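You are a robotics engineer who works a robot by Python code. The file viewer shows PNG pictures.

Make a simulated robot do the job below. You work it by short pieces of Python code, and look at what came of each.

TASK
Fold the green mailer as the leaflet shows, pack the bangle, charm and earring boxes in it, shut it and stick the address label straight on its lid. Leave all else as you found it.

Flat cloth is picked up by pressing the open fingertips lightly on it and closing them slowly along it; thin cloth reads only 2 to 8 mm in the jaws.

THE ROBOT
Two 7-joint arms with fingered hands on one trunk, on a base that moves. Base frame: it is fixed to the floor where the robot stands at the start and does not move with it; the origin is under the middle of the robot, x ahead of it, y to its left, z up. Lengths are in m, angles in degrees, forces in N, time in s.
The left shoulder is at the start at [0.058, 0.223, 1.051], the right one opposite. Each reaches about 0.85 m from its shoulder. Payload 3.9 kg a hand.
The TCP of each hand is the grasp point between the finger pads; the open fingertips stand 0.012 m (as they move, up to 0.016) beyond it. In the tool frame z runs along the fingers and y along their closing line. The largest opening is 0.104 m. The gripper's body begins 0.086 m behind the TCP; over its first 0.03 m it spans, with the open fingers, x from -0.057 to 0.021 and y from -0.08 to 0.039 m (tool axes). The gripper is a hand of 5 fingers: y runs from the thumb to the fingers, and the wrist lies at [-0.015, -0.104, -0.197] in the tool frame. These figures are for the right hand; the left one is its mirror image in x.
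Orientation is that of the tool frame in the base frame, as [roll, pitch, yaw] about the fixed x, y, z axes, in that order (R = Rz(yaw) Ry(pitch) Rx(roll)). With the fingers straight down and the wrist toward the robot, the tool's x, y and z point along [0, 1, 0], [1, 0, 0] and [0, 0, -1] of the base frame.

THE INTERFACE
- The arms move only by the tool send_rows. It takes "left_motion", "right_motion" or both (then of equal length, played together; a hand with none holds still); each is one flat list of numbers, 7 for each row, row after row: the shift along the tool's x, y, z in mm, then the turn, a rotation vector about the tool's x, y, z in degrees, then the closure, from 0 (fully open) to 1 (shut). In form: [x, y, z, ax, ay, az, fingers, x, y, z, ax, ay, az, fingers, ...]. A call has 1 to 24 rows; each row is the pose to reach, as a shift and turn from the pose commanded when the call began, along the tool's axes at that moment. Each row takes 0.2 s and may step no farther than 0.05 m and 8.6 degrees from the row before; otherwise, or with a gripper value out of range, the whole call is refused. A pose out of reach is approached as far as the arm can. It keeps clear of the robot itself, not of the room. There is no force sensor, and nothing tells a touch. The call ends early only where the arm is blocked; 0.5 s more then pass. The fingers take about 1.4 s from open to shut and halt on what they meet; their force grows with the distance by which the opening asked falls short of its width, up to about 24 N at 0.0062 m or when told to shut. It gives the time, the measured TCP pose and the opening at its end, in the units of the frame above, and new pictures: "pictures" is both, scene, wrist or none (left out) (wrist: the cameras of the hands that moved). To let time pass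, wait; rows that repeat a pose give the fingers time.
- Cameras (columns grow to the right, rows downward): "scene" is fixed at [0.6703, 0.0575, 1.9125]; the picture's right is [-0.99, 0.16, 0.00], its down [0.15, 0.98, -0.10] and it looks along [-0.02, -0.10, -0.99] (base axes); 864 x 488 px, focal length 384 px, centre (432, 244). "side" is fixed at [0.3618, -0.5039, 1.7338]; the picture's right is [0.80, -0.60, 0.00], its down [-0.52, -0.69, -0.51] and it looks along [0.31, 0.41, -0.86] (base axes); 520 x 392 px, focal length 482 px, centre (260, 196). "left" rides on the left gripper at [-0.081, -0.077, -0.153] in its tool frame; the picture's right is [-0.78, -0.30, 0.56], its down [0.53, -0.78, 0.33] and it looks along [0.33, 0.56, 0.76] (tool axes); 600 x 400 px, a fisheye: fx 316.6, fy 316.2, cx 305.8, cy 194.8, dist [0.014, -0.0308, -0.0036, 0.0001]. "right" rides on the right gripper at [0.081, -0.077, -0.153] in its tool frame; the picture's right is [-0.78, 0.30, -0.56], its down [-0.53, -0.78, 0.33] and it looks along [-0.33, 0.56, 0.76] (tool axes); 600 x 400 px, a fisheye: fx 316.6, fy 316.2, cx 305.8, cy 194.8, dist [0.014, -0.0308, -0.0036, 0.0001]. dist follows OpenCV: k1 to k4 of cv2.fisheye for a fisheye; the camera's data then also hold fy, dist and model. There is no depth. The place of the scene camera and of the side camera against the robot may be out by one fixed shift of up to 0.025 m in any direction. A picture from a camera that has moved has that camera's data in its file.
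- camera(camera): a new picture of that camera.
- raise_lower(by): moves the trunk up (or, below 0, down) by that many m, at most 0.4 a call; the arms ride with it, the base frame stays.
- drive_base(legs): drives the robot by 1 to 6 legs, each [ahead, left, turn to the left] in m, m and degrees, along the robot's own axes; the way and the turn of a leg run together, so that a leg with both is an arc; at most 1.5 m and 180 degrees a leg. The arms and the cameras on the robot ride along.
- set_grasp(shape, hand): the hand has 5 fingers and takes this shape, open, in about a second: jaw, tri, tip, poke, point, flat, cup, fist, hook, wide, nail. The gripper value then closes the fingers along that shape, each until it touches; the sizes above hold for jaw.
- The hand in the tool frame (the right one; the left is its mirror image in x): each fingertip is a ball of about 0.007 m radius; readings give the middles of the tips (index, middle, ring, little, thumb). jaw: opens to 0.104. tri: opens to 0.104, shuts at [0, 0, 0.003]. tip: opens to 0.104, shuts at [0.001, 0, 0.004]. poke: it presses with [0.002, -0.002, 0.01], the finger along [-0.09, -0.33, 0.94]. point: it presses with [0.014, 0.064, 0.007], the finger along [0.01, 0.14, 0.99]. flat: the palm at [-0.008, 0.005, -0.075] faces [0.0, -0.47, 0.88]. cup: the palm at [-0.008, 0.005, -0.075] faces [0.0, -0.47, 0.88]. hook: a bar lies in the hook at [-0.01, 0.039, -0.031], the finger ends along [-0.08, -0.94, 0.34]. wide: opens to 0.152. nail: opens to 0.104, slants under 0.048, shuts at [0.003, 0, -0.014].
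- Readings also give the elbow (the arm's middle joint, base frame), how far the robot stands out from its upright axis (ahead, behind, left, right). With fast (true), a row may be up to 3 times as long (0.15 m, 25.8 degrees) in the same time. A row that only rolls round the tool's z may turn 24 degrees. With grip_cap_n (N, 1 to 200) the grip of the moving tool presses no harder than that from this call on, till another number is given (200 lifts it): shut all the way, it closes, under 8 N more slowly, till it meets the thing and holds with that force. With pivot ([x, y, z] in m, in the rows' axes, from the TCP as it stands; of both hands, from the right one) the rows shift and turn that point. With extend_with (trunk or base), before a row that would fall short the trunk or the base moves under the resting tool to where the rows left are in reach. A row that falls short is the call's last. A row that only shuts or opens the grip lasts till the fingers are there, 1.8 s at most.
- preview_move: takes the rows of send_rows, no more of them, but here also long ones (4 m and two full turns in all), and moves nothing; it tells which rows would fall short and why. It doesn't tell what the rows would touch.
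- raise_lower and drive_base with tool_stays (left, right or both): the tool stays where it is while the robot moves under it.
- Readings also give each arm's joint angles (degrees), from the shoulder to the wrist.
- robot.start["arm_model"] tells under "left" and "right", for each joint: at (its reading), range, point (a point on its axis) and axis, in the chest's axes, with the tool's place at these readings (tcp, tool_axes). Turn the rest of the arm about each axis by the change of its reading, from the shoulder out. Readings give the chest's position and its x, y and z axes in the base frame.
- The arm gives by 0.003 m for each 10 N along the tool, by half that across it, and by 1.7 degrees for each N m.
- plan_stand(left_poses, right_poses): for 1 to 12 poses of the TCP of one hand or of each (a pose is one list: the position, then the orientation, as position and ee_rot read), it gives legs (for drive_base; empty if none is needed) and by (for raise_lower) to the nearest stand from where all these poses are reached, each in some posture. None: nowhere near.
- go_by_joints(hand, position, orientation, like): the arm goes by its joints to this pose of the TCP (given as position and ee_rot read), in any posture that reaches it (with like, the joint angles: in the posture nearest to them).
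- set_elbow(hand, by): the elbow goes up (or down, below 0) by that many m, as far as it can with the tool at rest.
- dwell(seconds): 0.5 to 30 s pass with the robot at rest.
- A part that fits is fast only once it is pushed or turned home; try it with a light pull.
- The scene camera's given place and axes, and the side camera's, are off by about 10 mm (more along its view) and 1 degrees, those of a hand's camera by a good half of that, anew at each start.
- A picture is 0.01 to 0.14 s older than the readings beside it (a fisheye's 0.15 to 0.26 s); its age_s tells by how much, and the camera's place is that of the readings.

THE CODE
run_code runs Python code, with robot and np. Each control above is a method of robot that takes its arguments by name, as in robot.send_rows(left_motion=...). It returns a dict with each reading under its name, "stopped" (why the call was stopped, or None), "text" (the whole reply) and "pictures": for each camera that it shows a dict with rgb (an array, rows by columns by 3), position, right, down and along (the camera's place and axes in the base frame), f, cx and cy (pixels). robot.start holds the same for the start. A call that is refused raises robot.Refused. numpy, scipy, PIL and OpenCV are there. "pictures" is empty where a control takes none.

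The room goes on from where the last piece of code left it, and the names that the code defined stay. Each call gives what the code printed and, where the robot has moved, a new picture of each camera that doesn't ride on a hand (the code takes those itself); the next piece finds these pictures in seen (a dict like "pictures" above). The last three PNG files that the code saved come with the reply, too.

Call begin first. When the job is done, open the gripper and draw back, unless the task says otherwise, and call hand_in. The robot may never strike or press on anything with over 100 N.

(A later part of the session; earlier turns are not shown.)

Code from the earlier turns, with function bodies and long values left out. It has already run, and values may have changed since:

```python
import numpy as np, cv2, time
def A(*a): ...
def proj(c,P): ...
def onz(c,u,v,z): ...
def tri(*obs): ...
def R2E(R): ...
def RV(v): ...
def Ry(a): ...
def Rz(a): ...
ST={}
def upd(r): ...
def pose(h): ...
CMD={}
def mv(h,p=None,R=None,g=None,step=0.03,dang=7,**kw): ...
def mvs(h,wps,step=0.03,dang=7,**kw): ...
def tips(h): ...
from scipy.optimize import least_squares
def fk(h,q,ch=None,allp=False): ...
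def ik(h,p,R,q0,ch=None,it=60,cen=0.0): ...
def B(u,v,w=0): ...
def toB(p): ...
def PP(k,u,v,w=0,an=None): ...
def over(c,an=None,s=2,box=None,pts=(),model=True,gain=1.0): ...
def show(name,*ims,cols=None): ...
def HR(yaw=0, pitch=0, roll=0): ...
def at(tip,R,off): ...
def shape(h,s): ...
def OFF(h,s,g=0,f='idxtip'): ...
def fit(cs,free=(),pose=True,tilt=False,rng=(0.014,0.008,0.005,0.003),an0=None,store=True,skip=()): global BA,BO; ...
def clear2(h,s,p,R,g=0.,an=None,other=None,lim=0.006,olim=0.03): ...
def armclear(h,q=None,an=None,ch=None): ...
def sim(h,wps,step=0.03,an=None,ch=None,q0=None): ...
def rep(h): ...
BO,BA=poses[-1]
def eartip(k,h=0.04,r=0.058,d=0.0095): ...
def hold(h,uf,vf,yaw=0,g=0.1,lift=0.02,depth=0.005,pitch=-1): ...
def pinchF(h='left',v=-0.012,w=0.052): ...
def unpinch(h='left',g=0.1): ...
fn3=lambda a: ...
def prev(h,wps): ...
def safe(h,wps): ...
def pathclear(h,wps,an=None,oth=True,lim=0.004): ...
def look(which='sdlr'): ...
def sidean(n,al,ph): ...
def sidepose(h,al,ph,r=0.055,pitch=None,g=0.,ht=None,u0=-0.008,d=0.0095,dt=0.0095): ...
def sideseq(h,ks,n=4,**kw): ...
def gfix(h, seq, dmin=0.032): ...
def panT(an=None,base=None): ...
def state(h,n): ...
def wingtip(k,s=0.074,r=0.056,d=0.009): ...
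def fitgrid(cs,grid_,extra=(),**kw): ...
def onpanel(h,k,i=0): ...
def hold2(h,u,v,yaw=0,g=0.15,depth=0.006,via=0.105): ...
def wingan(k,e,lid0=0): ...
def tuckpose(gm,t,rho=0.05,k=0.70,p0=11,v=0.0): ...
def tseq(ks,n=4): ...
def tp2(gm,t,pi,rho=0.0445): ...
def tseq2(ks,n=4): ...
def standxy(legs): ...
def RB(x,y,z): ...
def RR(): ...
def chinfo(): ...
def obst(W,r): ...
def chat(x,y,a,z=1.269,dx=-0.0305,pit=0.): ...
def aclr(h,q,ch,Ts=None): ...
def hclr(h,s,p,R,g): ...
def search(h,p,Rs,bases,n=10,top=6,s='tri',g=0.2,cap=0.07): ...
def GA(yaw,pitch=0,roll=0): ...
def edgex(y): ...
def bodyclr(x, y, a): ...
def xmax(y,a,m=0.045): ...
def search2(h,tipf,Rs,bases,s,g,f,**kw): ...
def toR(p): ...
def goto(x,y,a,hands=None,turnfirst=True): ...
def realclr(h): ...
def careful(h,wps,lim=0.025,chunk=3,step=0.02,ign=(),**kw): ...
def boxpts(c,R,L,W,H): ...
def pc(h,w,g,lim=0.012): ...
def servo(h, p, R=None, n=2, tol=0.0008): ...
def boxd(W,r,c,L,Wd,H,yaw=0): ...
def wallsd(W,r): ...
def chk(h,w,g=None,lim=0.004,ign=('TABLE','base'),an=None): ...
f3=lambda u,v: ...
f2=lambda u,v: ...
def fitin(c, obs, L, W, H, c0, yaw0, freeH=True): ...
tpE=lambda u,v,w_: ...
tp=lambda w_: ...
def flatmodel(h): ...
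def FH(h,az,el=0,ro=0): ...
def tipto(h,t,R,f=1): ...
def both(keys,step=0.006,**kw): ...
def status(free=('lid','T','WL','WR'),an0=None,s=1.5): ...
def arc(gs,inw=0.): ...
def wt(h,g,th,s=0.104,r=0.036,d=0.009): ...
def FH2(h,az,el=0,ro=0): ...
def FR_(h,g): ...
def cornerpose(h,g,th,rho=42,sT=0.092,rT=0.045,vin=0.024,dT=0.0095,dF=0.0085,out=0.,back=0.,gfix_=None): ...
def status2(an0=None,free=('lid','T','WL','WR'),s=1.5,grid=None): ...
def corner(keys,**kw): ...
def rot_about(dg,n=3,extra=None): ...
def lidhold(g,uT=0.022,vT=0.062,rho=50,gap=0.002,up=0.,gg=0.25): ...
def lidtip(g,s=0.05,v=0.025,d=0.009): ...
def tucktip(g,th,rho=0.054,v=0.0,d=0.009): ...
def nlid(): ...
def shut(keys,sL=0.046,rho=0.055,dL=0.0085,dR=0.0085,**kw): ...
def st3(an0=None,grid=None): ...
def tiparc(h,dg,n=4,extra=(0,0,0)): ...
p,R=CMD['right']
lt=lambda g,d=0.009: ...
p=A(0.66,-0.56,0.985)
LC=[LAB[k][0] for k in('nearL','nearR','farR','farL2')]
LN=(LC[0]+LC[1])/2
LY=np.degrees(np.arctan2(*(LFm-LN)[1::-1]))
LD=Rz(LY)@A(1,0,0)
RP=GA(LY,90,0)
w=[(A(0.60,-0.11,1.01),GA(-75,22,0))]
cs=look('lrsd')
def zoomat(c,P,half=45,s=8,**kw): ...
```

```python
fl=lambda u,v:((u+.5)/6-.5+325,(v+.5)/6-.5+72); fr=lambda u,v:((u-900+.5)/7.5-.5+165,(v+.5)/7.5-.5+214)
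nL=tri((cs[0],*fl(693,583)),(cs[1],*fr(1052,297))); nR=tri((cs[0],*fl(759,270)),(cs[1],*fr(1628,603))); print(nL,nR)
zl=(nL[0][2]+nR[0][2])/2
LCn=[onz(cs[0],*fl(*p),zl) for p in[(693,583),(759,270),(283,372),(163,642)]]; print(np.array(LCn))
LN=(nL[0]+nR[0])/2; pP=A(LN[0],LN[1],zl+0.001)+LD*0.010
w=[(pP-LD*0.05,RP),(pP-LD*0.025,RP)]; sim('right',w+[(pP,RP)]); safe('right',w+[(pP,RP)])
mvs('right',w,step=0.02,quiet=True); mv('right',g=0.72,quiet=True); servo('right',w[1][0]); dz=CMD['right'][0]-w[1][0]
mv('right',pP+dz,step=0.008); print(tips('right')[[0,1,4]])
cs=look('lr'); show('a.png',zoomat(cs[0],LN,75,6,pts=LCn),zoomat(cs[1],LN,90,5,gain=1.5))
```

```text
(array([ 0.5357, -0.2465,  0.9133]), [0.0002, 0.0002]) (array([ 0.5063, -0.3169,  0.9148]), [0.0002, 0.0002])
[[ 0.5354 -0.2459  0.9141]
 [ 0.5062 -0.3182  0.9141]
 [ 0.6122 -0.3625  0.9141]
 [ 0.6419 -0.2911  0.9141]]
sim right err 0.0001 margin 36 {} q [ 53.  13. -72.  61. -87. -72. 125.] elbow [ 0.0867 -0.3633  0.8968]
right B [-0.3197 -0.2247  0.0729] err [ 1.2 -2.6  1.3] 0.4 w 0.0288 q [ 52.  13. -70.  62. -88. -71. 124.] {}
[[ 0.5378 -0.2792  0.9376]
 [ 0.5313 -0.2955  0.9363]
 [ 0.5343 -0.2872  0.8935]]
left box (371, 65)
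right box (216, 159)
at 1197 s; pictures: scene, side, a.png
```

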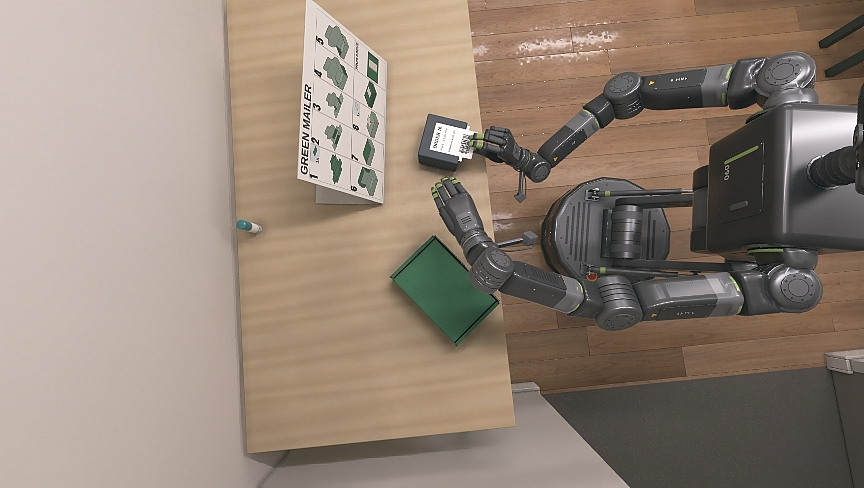

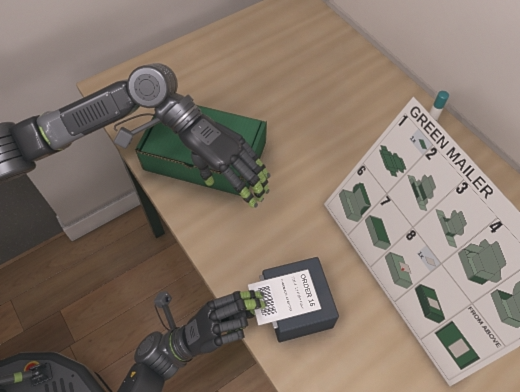

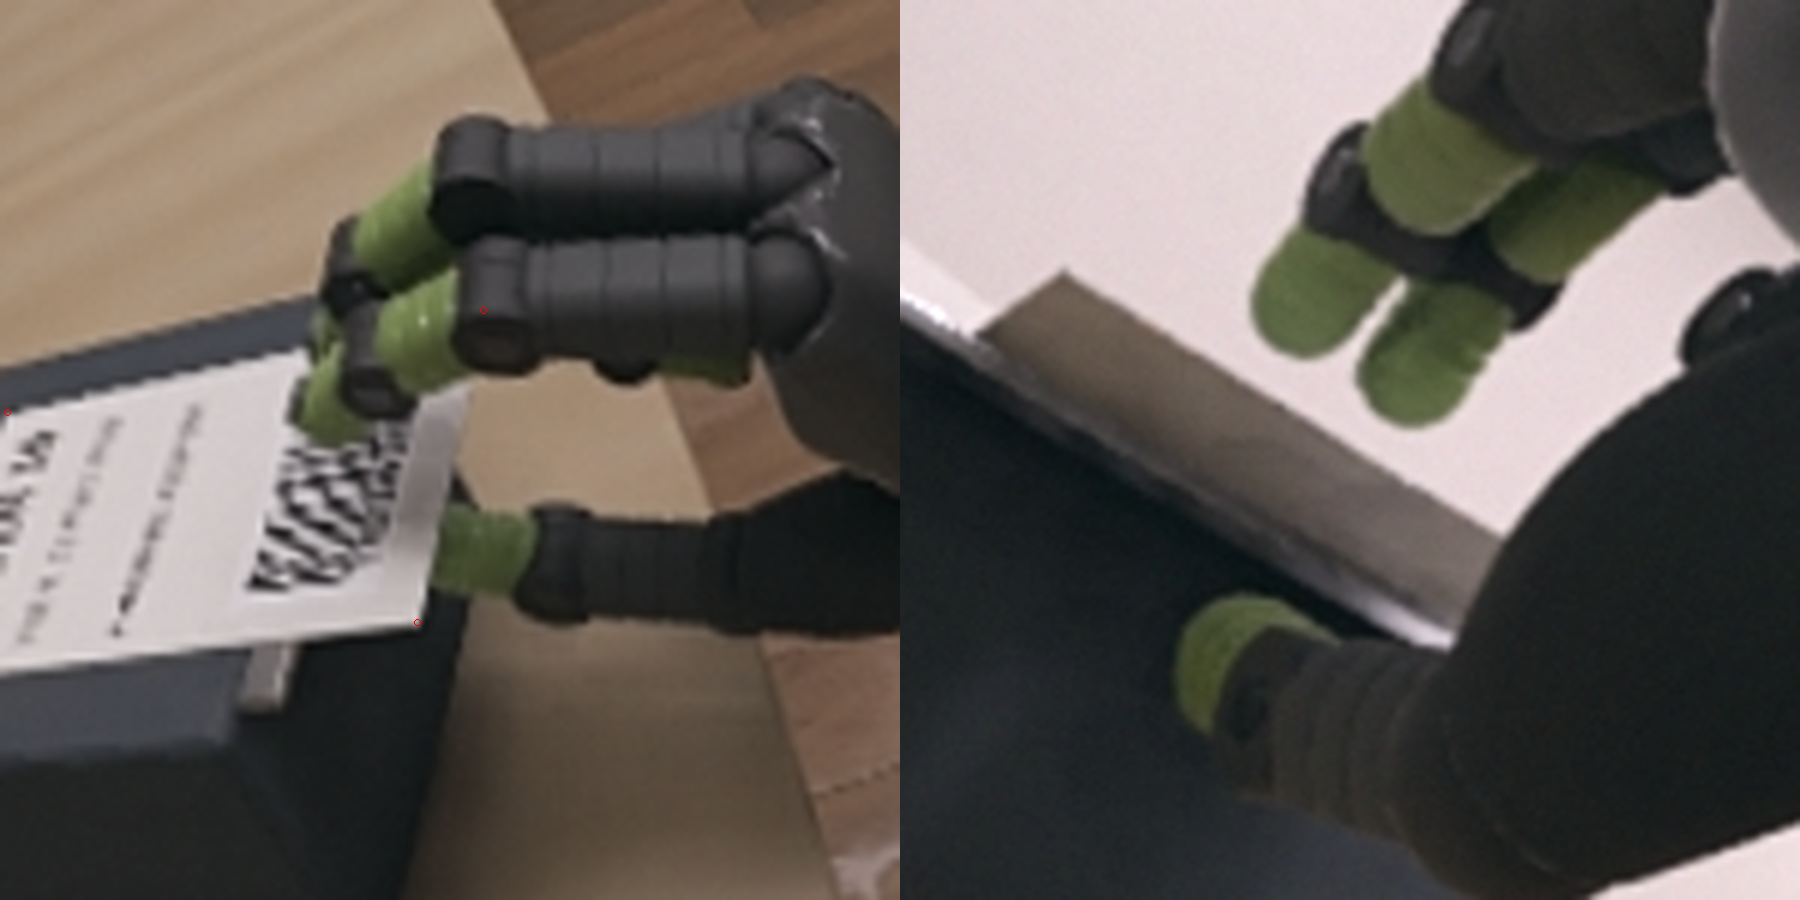

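```python
mv('right',g=0.88,quiet=True,grip_cap_n=7); print(tips('right')[[0,1,4]])
mv('right',g=1.0,quiet=True,grip_cap_n=7); upd(robot.dwell(seconds=0.5)); print(tips('right')[[0,1,4]],ST['right_fingertips'],ST['right_width'])
cs=look('lr'); show('a.png',zoomat(cs[0],np.mean(LCn,0),90,5,pts=LCn),zoomat(cs[1],LN,90,5,gain=1.5,pts=LCn))
```

```text
[[ 0.5369 -0.2801  0.927 ]
 [ 0.5297 -0.2949  0.9277]
 [ 0.5319 -0.2872  0.9025]]
[[ 0.5358 -0.2797  0.9214]
 [ 0.5303 -0.2959  0.921 ]
 [ 0.5327 -0.2866  0.9103]] [[0.0077, 0.0062, 0.0025], [-0.0094, 0.0058, 0.0036], [-0.0256, -0.007, -0.0624], [-0.0357, -0.0077, -0.0665], [0.0001, -0.0049, 0.0024]] 0.0009
left box (311, 57)
right box (216, 160)
at 1203 s; pictures: scene, side, a.png
```

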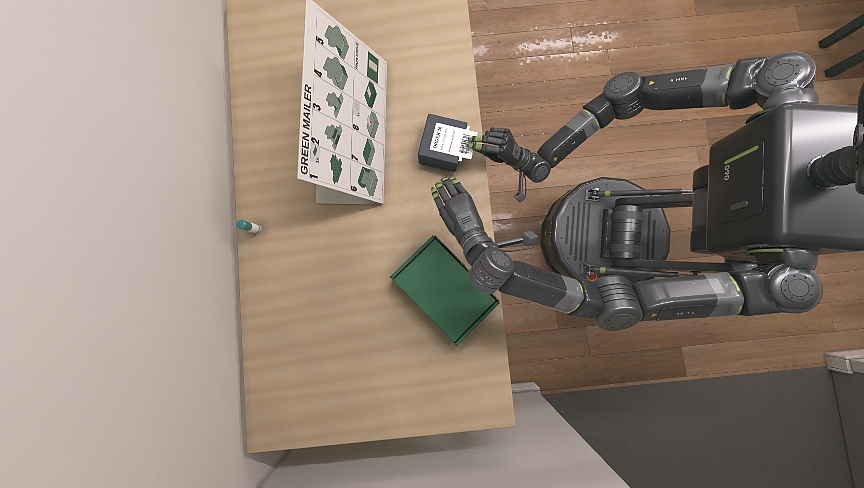

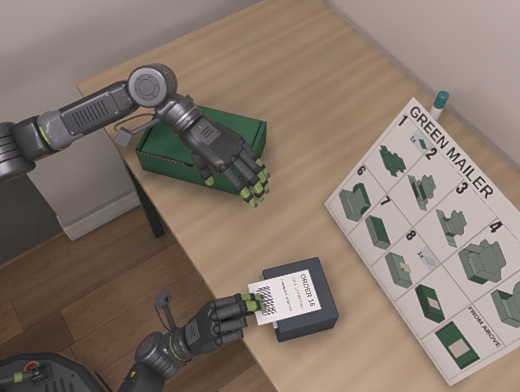

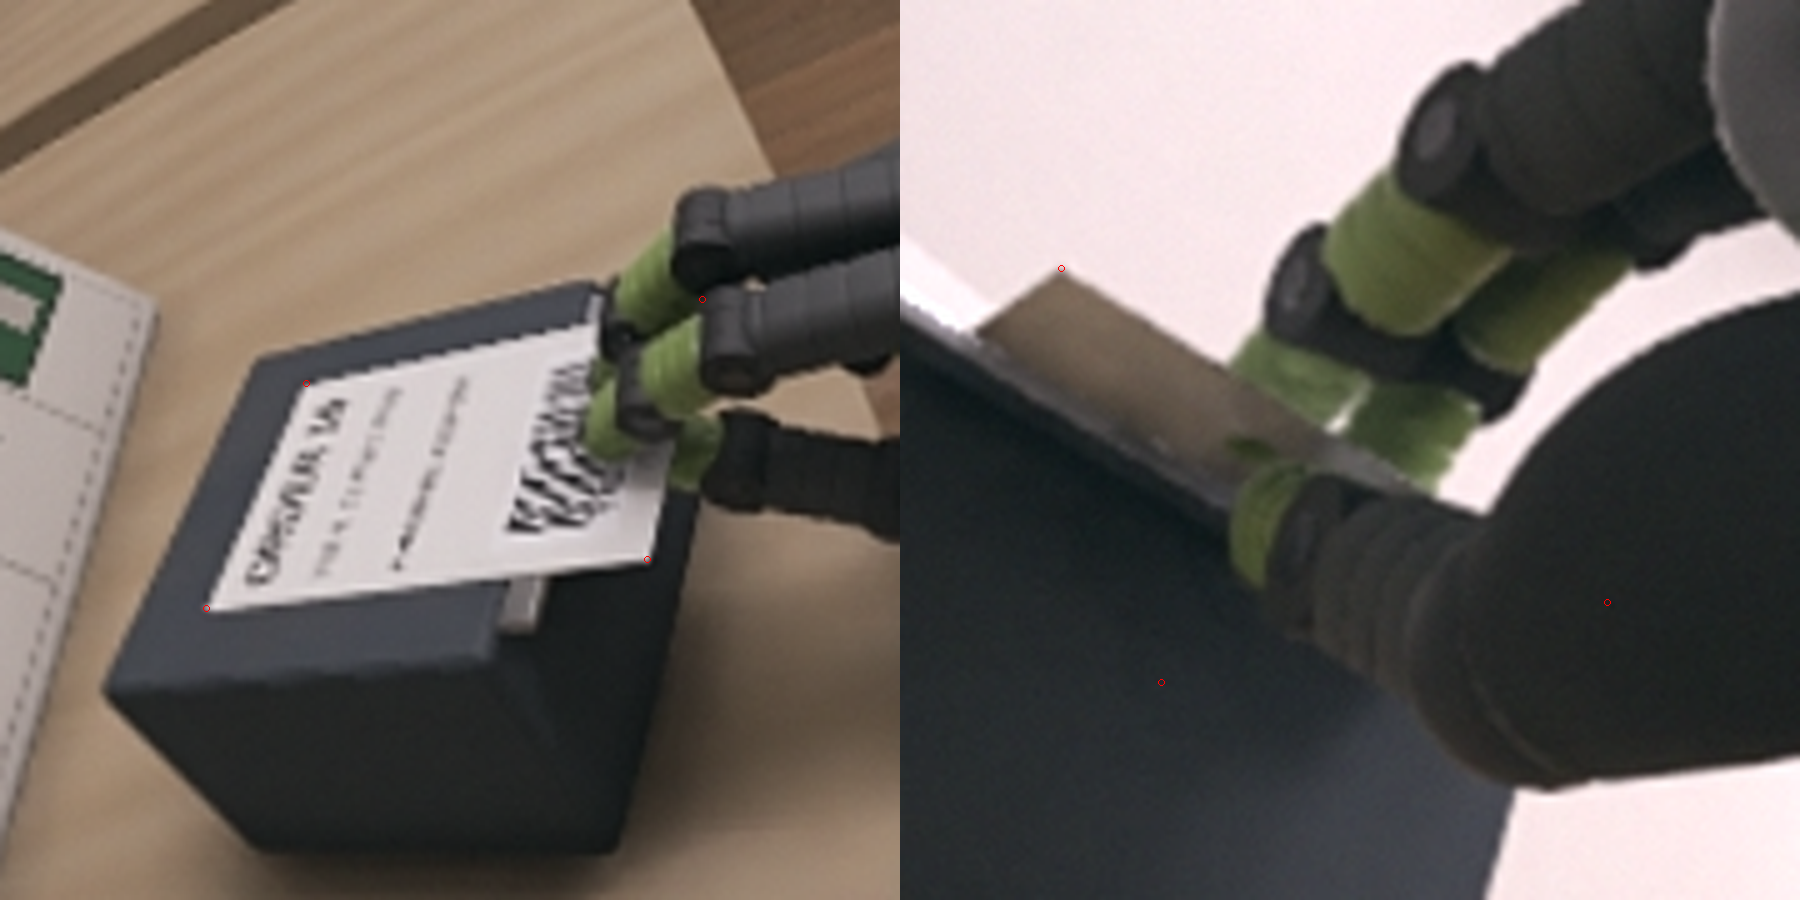

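```python
p0=CMD['right'][0]
mvs('right',[(p0+A(0,0,0.008)-LD*0.002,RP)],step=0.002)
cs=look('lr'); show('a.png',zoomat(cs[0],np.mean(LCn,0),90,5,pts=LCn),zoomat(cs[1],LN,90,5,gain=1.5,pts=LCn)); print(ST['right_fingertips'],ST['right_width'])
```

```text
right B [-0.3223 -0.2213  0.0807] err [-1.1 -2.1  1.1] 0.3 w 0.0003 q [ 52.  14. -70.  64. -87. -71. 122.] {}
left box (311, 57)
right box (210, 173)
[[0.0078, 0.0068, 0.0043], [-0.009, 0.0055, 0.0026], [-0.0256, -0.0037, -0.0659], [-0.0373, -0.0045, -0.071], [-0.0001, -0.005, 0.0017]] 0.001
at 1207 s; pictures: scene, side, a.png
```

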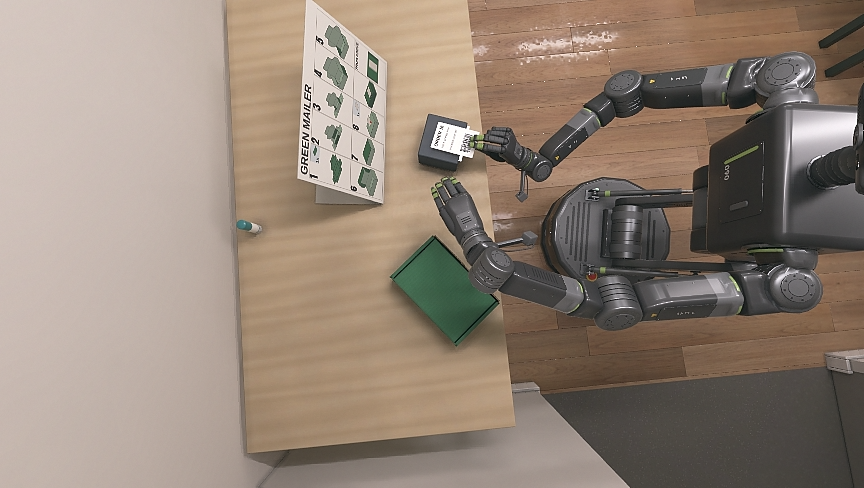

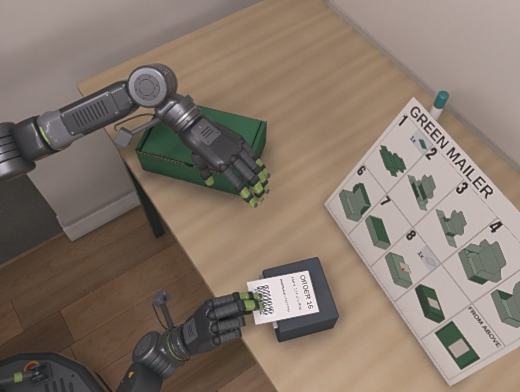

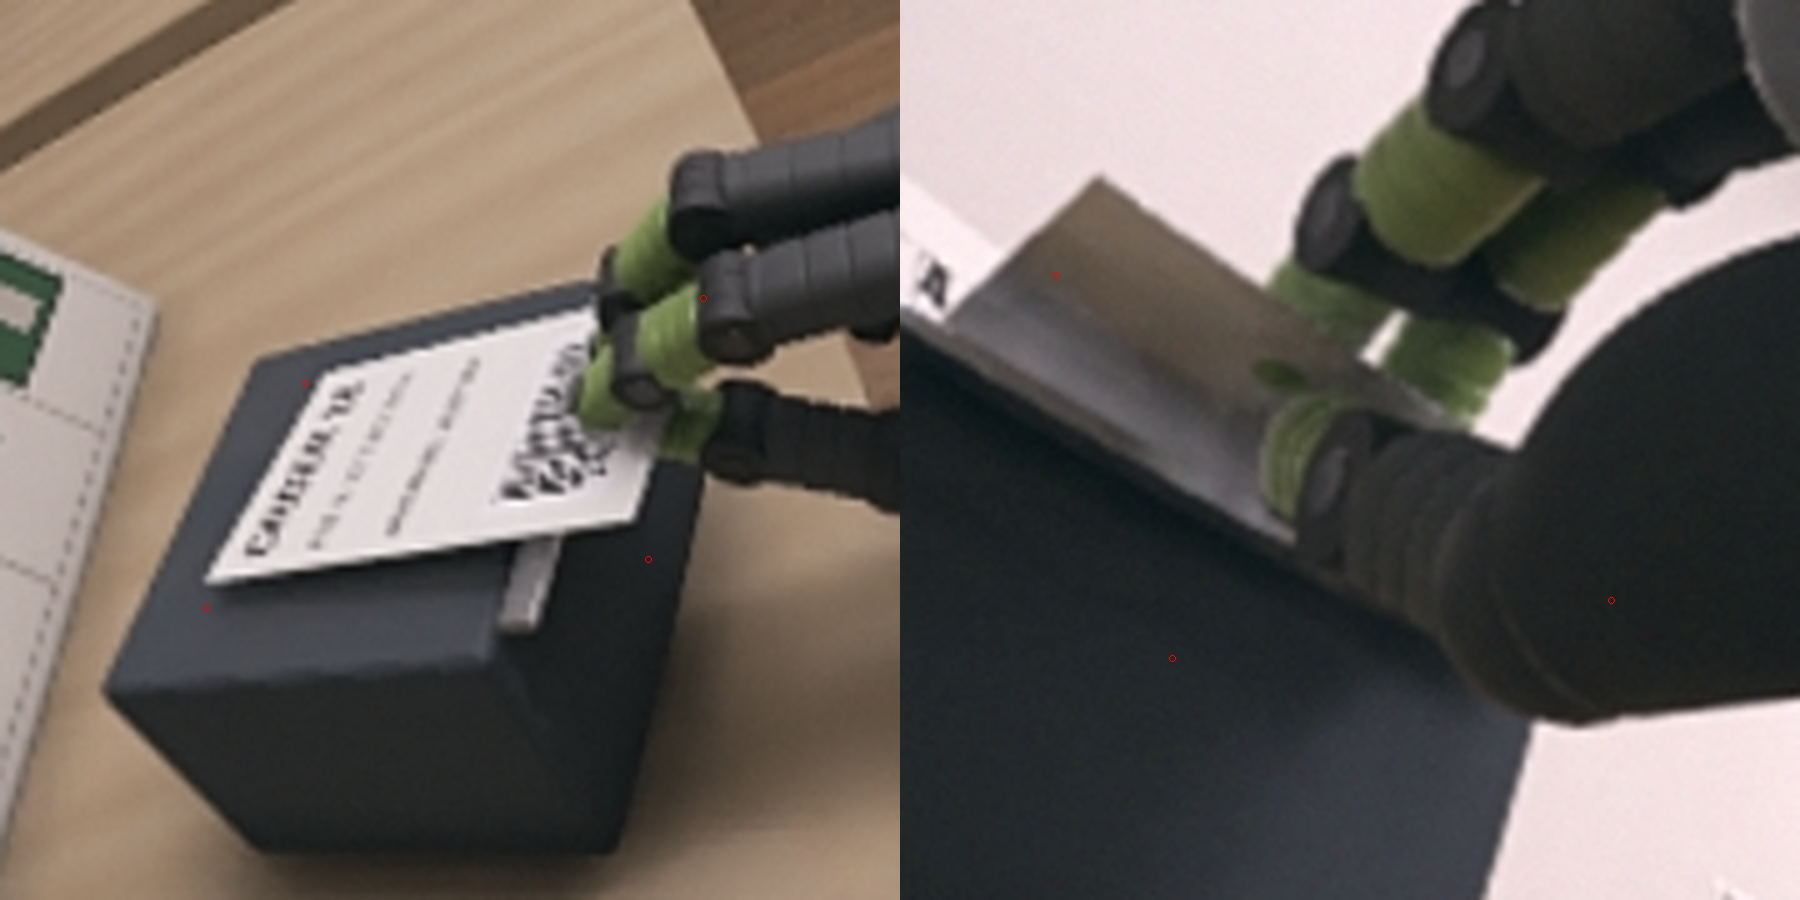

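```python
mvs('right',[(p0+A(0,0,0.025)-LD*0.005,RP),(p0+A(0,0,0.055)-LD*0.01,RP)],step=0.006)
cs=look('lrsd'); Cn=np.mean(LCn,0)+A(0,0,0.055)-LD*0.01
show('a.png',zoomat(cs[0],Cn,90,5),zoomat(cs[1],Cn-LD*0.02,110,4.09,gain=1.5)); show('b.png',zoomat(cs[2],Cn,40,11),zoomat(cs[3],Cn,55,8)); print(ST['right_fingertips'],ST['right_width'])
```

```text
right B [-0.3262 -0.2162  0.1274] err [ 0.2 -3.3  0.8] 0.3 w 0.0018 q [ 54.  17. -68.  75. -82. -69. 114.] {}
left box (294, 20)
right box (164, 147)
scene box (418, 93)
side box (224, 232)
[[0.0078, 0.0068, 0.0043], [-0.0075, 0.0043, 0.0032], [-0.0256, -0.0037, -0.0659], [-0.0373, -0.0045, -0.071], [-0.0001, -0.005, 0.0017]] 0.0018
at 1212 s; pictures: scene, side, a.png, b.png
```

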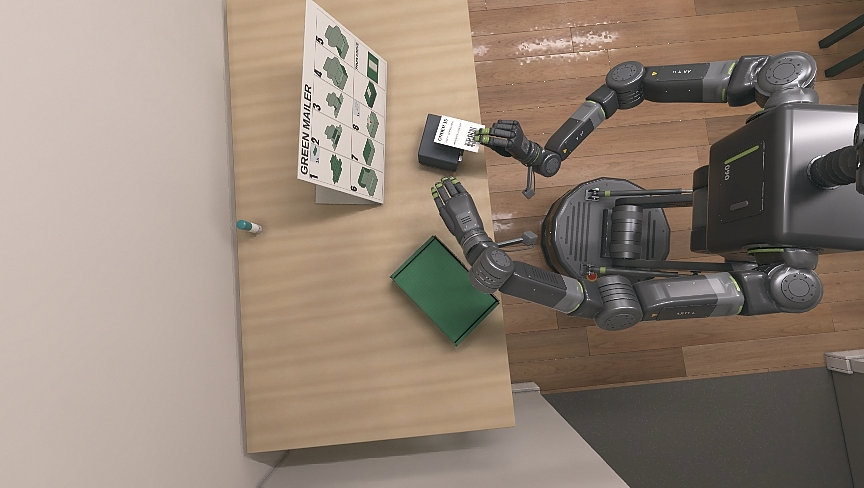

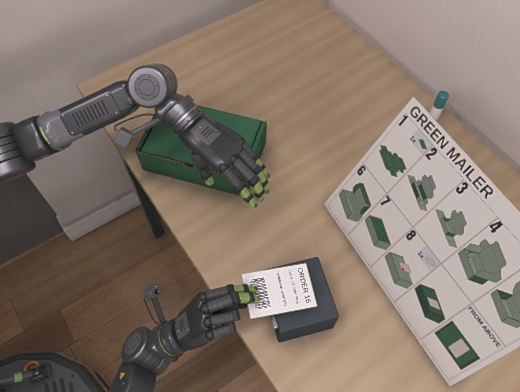

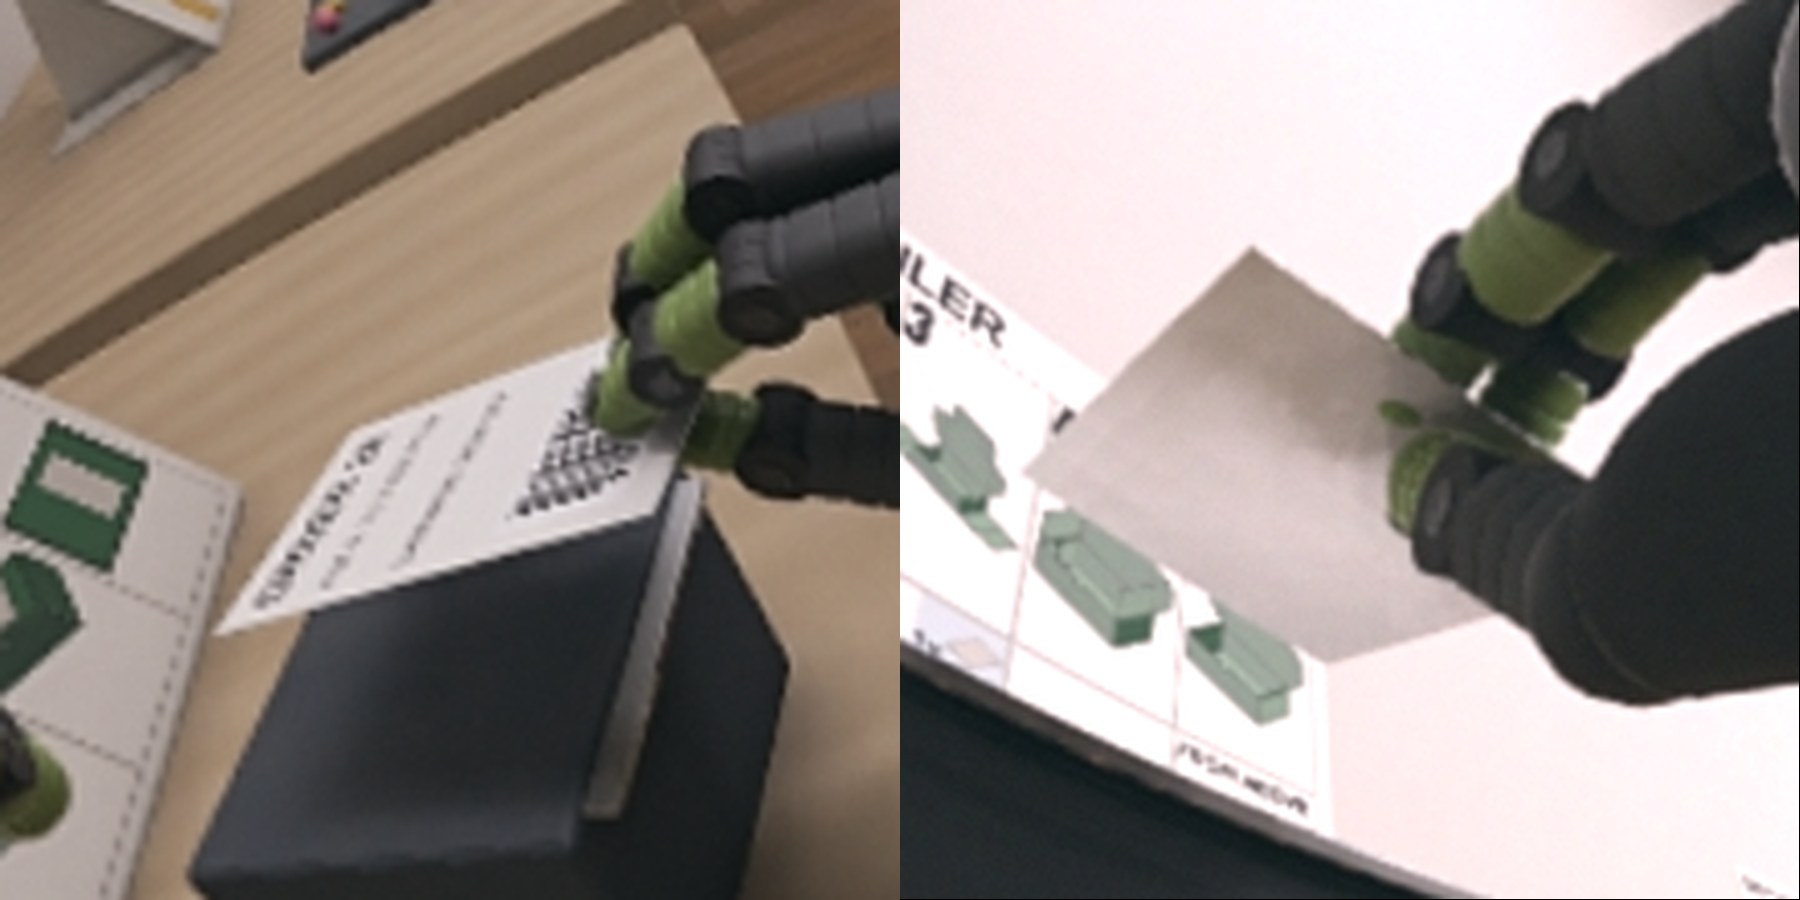

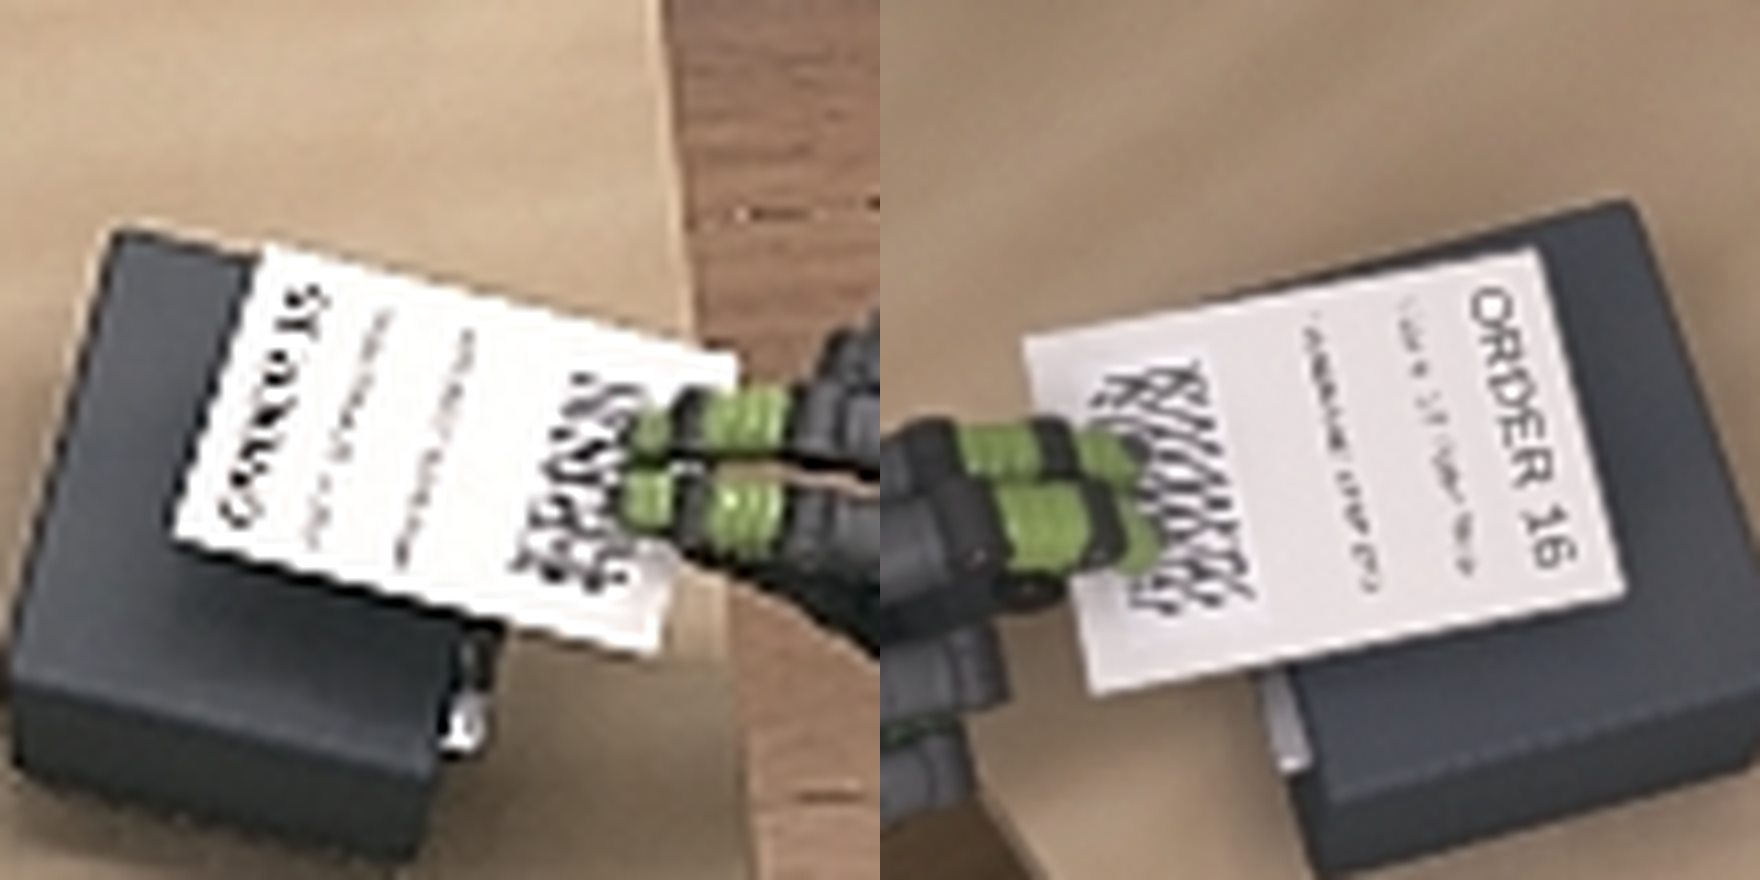

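```python
LL,LW=0.1145,0.0772
CORN={'nL':(-1,1),'nR':(-1,-1),'fR':(1,-1),'fL':(1,1)}
def labpts(c,R): return [c+R@A(a*LL/2,b*LW/2,0) for a,b in CORN.values()]
def fitlabc(obs,c0,R0):
    def res(x):
        R=R0@RV(x[3:]); return np.concatenate([(proj(c,c0+x[:3]+R@A(CORN[k][0]*LL/2,CORN[k][1]*LW/2,0))-A(u,v))*w for c,k,u,v,w in obs])
    s=least_squares(res,np.zeros(6),x_scale=[1e-3]*3+[1]*3); R=R0@RV(s.x[3:]); print('label',c0+s.x[:3],'rpy',R2E(R).round(1),'res',np.abs(s.fun).max().round(2))
    return c0+s.x[:3],R
def px(box,s,x0=0): return lambda u,v:((u-x0+.5)/s-.5+box[0],(v+.5)/s-.5+box[1])
a_,b_,c_,d_=px((294,20),5),px((164,147),4.09,900),px((418,93),11),px((224,232),8,880)
obs=[(cs[0],k,*a_(*p),1) for k,p in(('nL',(657,517)),('fL',(214,635)),('fR',(352,430)))]+[(cs[1],k,*b_(*p),1) for k,p in(('nL',(1252,245)),('fL',(1022,470)),('fR',(1328,663)))]
obs+=[(cs[2],k,*c_(*p),1.5) for k,p in(('fR',(262,243)),('fL',(172,535)),('nL',(655,655)),('nR',(740,355)))]+[(cs[3],k,*d_(*p),1.5) for k,p in(('nL',(1022,337)),('fL',(1533,248)),('fR',(1628,595)),('nR',(1093,694)))]
cL,RL_=fitlabc(obs,Cn,Rz(LY)); p_,R_=pose('right'); LIN=(R_.T@(cL-p_),R_.T@RL_); print(LIN[0],R2E(RP@LIN[1]))
print('lid top',[toB(PP('lid',0.1543+s,0,-0.0015)).round(4) for s in(0,0.075,0.149)])
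def lidw(u): 
    a,b=[toB(PP('lid',0.1543+s,0,-0.0015)) for s in(0,0.149)]; return a[2]+(u-a[0])*(b[2]-a[2])/(b[0]-a[0])
def labpose(tilt,h=0.,du=0.,dv=0.,dyaw=0.):
    # far edge h above the lid at u=+LL/2, near end raised by tilt
    Rl=Rz(BA+dyaw)@Ry(tilt); far=B(LL/2+du,-0.020+dv,lidw(LL/2)+h); c=far-Rl@A(LL/2,0,0)
    R=Rl@LIN[1].T; return c-R@LIN[0],R
for t in(8,11,14,17):
    p,R=labpose(t); print(t,toB(p).round(3),clear2('right','tri',p,R,1.0,lim=0.02),clear2('right','tri',p,R,0.9,lim=0.006))
```

```text
label [ 0.5623 -0.3025  0.9634] rpy [  4.8   4.5 -24.8] res 1.06
[-0.0019 -0.0047  0.0462] [  4.5751   4.3149 -24.8492]
lid top [array([ 0.0754, -0.    ,  0.079 ]), array([ 0.0004, -0.    ,  0.0764]), array([-0.0735, -0.    ,  0.0738])]
8 [-0.045 -0.02   0.094] {'F:ring': 7, 'F:ringtip': 17, 'F:lit': 3, 'F:th': -11, 'lid:idxtip': 18, 'lid:ring': 13, 'lid:lit': 10, 'lid:th': -8, 'lid:thtip': 4, 'T:ring': 14, 'T:lit': 10, 'T:th': -8, 'TABLE:wrist': -36, 'TABLE:wristtip': -40, 'TABLE:cam': 12} {'F:lit': 3, 'F:th': -11, 'lid:th': -10, 'lid:thtip': -1, 'T:th': -9, 'TABLE:wrist': -36, 'TABLE:wristtip': -40}
11 [-0.044 -0.02   0.099] {'F:ring': 14, 'F:lit': 9, 'F:th': -7, 'lid:lit': 16, 'lid:th': -1, 'lid:thtip': 10, 'T:lit': 16, 'T:th': -1, 'TABLE:wrist': -20, 'TABLE:wristtip': -24} {'F:th': -10, 'lid:th': -4, 'lid:thtip': 5, 'T:th': -4, 'TABLE:wrist': -20, 'TABLE:wristtip': -24}
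14 [-0.043 -0.02   0.105] {'F:lit': 15, 'F:th': -1, 'lid:th': 5, 'lid:thtip': 15, 'T:th': 6, 'TABLE:wrist': -4, 'TABLE:wristtip': -8} {'F:th': -3, 'lid:th': 3, 'T:th': 3, 'TABLE:wrist': -4, 'TABLE:wristtip': -8}
17 [-0.042 -0.02   0.11 ] {'F:th': 6, 'lid:th': 12, 'T:th': 13, 'TABLE:wrist': 12, 'TABLE:wristtip': 9} {'F:th': 4}
at 1212 s; pictures: none, as the robot has not moved
```

```python
b=ST['robot x, y, heading']; c_=Rz(-b[2])@(A(ST['chest position'])-A(b[0],b[1],0))
pT,RT=labpose(21); print(clear2('right','tri',pT,RT,1.0,lim=0.03))
RLp=HR(-70,-8,0); OL=OFF('left','point',0,'idxtip'); pLp=at(B(0.047,-0.02,0.089),RLp,OL)
print(clear2('left','point',pLp,RLp,0.,lim=0.02,other=('right','tri',pT,RT,1.0)))
for st in[(0.10,-0.17,15),(0.06,-0.13,10),(0.08,-0.2,22),(0.05,-0.08,5)]:
    ch=chat(*st,c_[2],c_[0],5.5)
    q,e=ik('right',pT,RT,A(ST['right_joint angles']),ch); q2,e2=ik('left',pLp,RLp,A(70,25,-50,70,80,-70,-20),ch)
    print(st,q.round(0),round(e,4),{k:int(v) for k,v in armclear('right',q,None,ch).items()},fk('right',q,ch,True)[2][3].round(2),'|',q2.round(0),round(e2,4),armclear('left',q2,None,ch))
```

```text
{'F:th': 15, 'lid:th': 21, 'lid:thtip': 27, 'T:th': 22}
{'lid:idx': 11, 'lid:idxtip': 4}
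(0.1, -0.17, 15) [ 53.  21. -74. 100. -62. -47.  99.] 0.0 {'DISP': -19, 'TABLE': 0} [ 0.45 -0.41  0.9 ] | [ 82.  26. -55.  66.  75. -83. -17.] 0.0 {}
(0.06, -0.13, 10) [ 57.  22. -75.  94. -66. -40. 110.] 0.0 {'DISP': 17, 'TABLE': 31} [ 0.4  -0.4   0.92] | [ 83.  25. -55.  62.  73. -81. -15.] 0.0 {}
(0.08, -0.2, 22) [ 53.  24. -71.  98. -61. -49.  99.] 0.0002 {'DISP': -26, 'TABLE': 0} [ 0.46 -0.41  0.91] | [ 89.  11. -56.  40.  76. -80. -32.] 0.0 {}
(0.05, -0.08, 5) [ 59.  24. -76.  94. -70. -35. 118.] 0.0001 {'TABLE': 32} [ 0.37 -0.39  0.93] | [ 82.  28. -56.  68.  71. -82.  -7.] 0.0 {}
at 1212 s; pictures: none, as the robot has not moved
```

```python
st=(0.03,-0.04,2); ch=chat(*st,c_[2],c_[0],5.5)
q,e=ik('right',pT,RT,A(ST['right_joint angles']),ch); q2,e2=ik('left',pLp,RLp,A(70,25,-50,70,80,-70,-20),ch)
print(q.round(0),armclear('right',q,None,ch),q2.round(0),armclear('left',q2,None,ch))
w=[(A(0.55,0.05,1.07),GA(-55,10,0)),(A(0.50,0.16,1.08),GA(-45,0,0))]; chk('left',w,lim=0.02); mvs('left',w,quiet=True); shape('left','point')
Rc=Rz(-25)@RT
w=[(CMD['right'][0]+A(-0.01,0,0.05),RP),(A(0.47,-0.17,1.03),Rz(-40)@RT)]; sim('right',w); safe('right',w); careful('right',w,chunk=6,step=0.02,ign=('BOX',))
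goto(*st,turnfirst=False); rep('right'); rep('left')
ph,Rh=labpose(21,0.04); w=[(ph+A(0,0,0.03),Rh),(ph,Rh)]
sim('right',w); print(pathclear('right',w,lim=0.02)); print(prev('right',w)[:100])
```

```text
[ 61.  25. -77.  90. -77. -32. 129.] {'TABLE': 32} [ 83.  26. -56.  66.  69. -81.  -4.] {}
sim right err 0.0001 margin 38 {} q [ 57.  24. -67. 106. -47. -53.  84.] elbow [ 0.0729 -0.425   0.9279]
right at [ 0.4675 -0.1714  1.0323] q [ 58.  25. -67. 108. -47. -54.  84.] elbow [0.072, -0.4294, 0.9299] {} chest z 1.1138
base None [0.0345, -0.0433, 1.1]
right B [-0.0786 -0.0751  0.1902] err [0. 0. 0.] 0.0 w 0.0 q [ 58.  25. -67. 108. -47. -54.  84.] {}
left B [0.065  0.2288 0.2363] err [0. 0. 0.] 0.0 w 0.0 q [ 81.  51. -33.  85.  77. -97.  -6.] {}
sim right err 0.0002 margin 38 {} q [ 55.  22. -63.  95. -66. -22. 110.] elbow [ 0.3233 -0.3649  0.9156]
{}
every row is in reach
right fingertips at the last pose, as now bent (base frame): [[0.636, 0.056, 1
at 1224 s; pictures: scene, side
```

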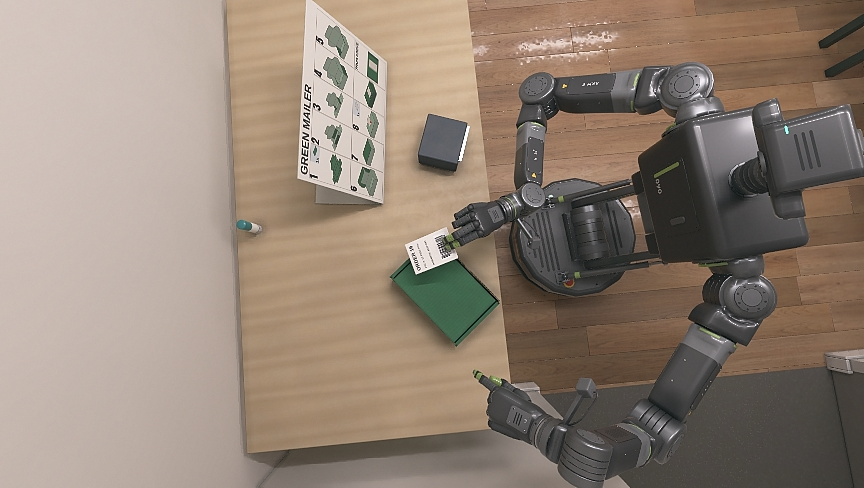

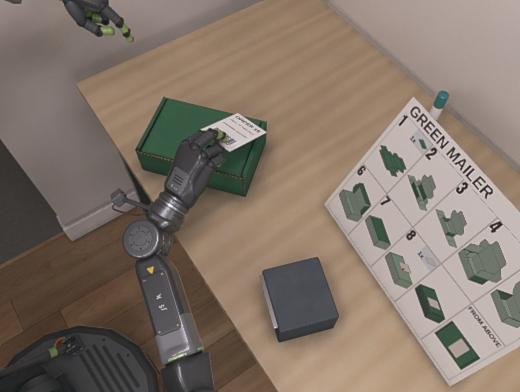

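```python
ph,Rh=labpose(21,0.025); w=[(ph+A(0,0,0.04),Rh),(ph,Rh)]
careful('right',w,chunk=6,step=0.015,ign=('BOX',)); print(armclear('right'))
upd(robot.dwell(seconds=0.5)); OL=A(ST['left_fingertips'])[0]
w=[(at(B(0.05,0.10,0.2),RLp,OL),RLp),(at(B(0.05,0.055,0.135),RLp,OL),RLp)]; chk('left',w,lim=0.01); careful('left',w,chunk=6,ign=('BOX',))
cs=look('sdlr'); fit(cs,[])
p_,R_=pose('right'); lp=labpts(p_+R_@LIN[0],R_@LIN[1])
show('a.png',over(cs[2],s=3,box=(200,0,600,400),pts=lp,gain=1.1)); show('b.png',over(cs[3],s=2,pts=lp,gain=1.3))
```

```text
right at [0.638  0.0443 0.9817] q [ 52.  22. -62.  94. -72. -21. 114.] elbow [0.3145, -0.3604, 0.9031] {'DISP': 69} chest z 1.1142
{}
left at [0.6199 0.2016 0.9836] q [ 78.  36. -43.  80.  68. -93.  -3.] elbow [0.3305, 0.3704, 1.0412] {} chest z 1.1142
fit [0.6579 0.0838] 35.92  {} inl 1390 / 1711
at 1230 s; pictures: scene, side, a.png, b.png
```

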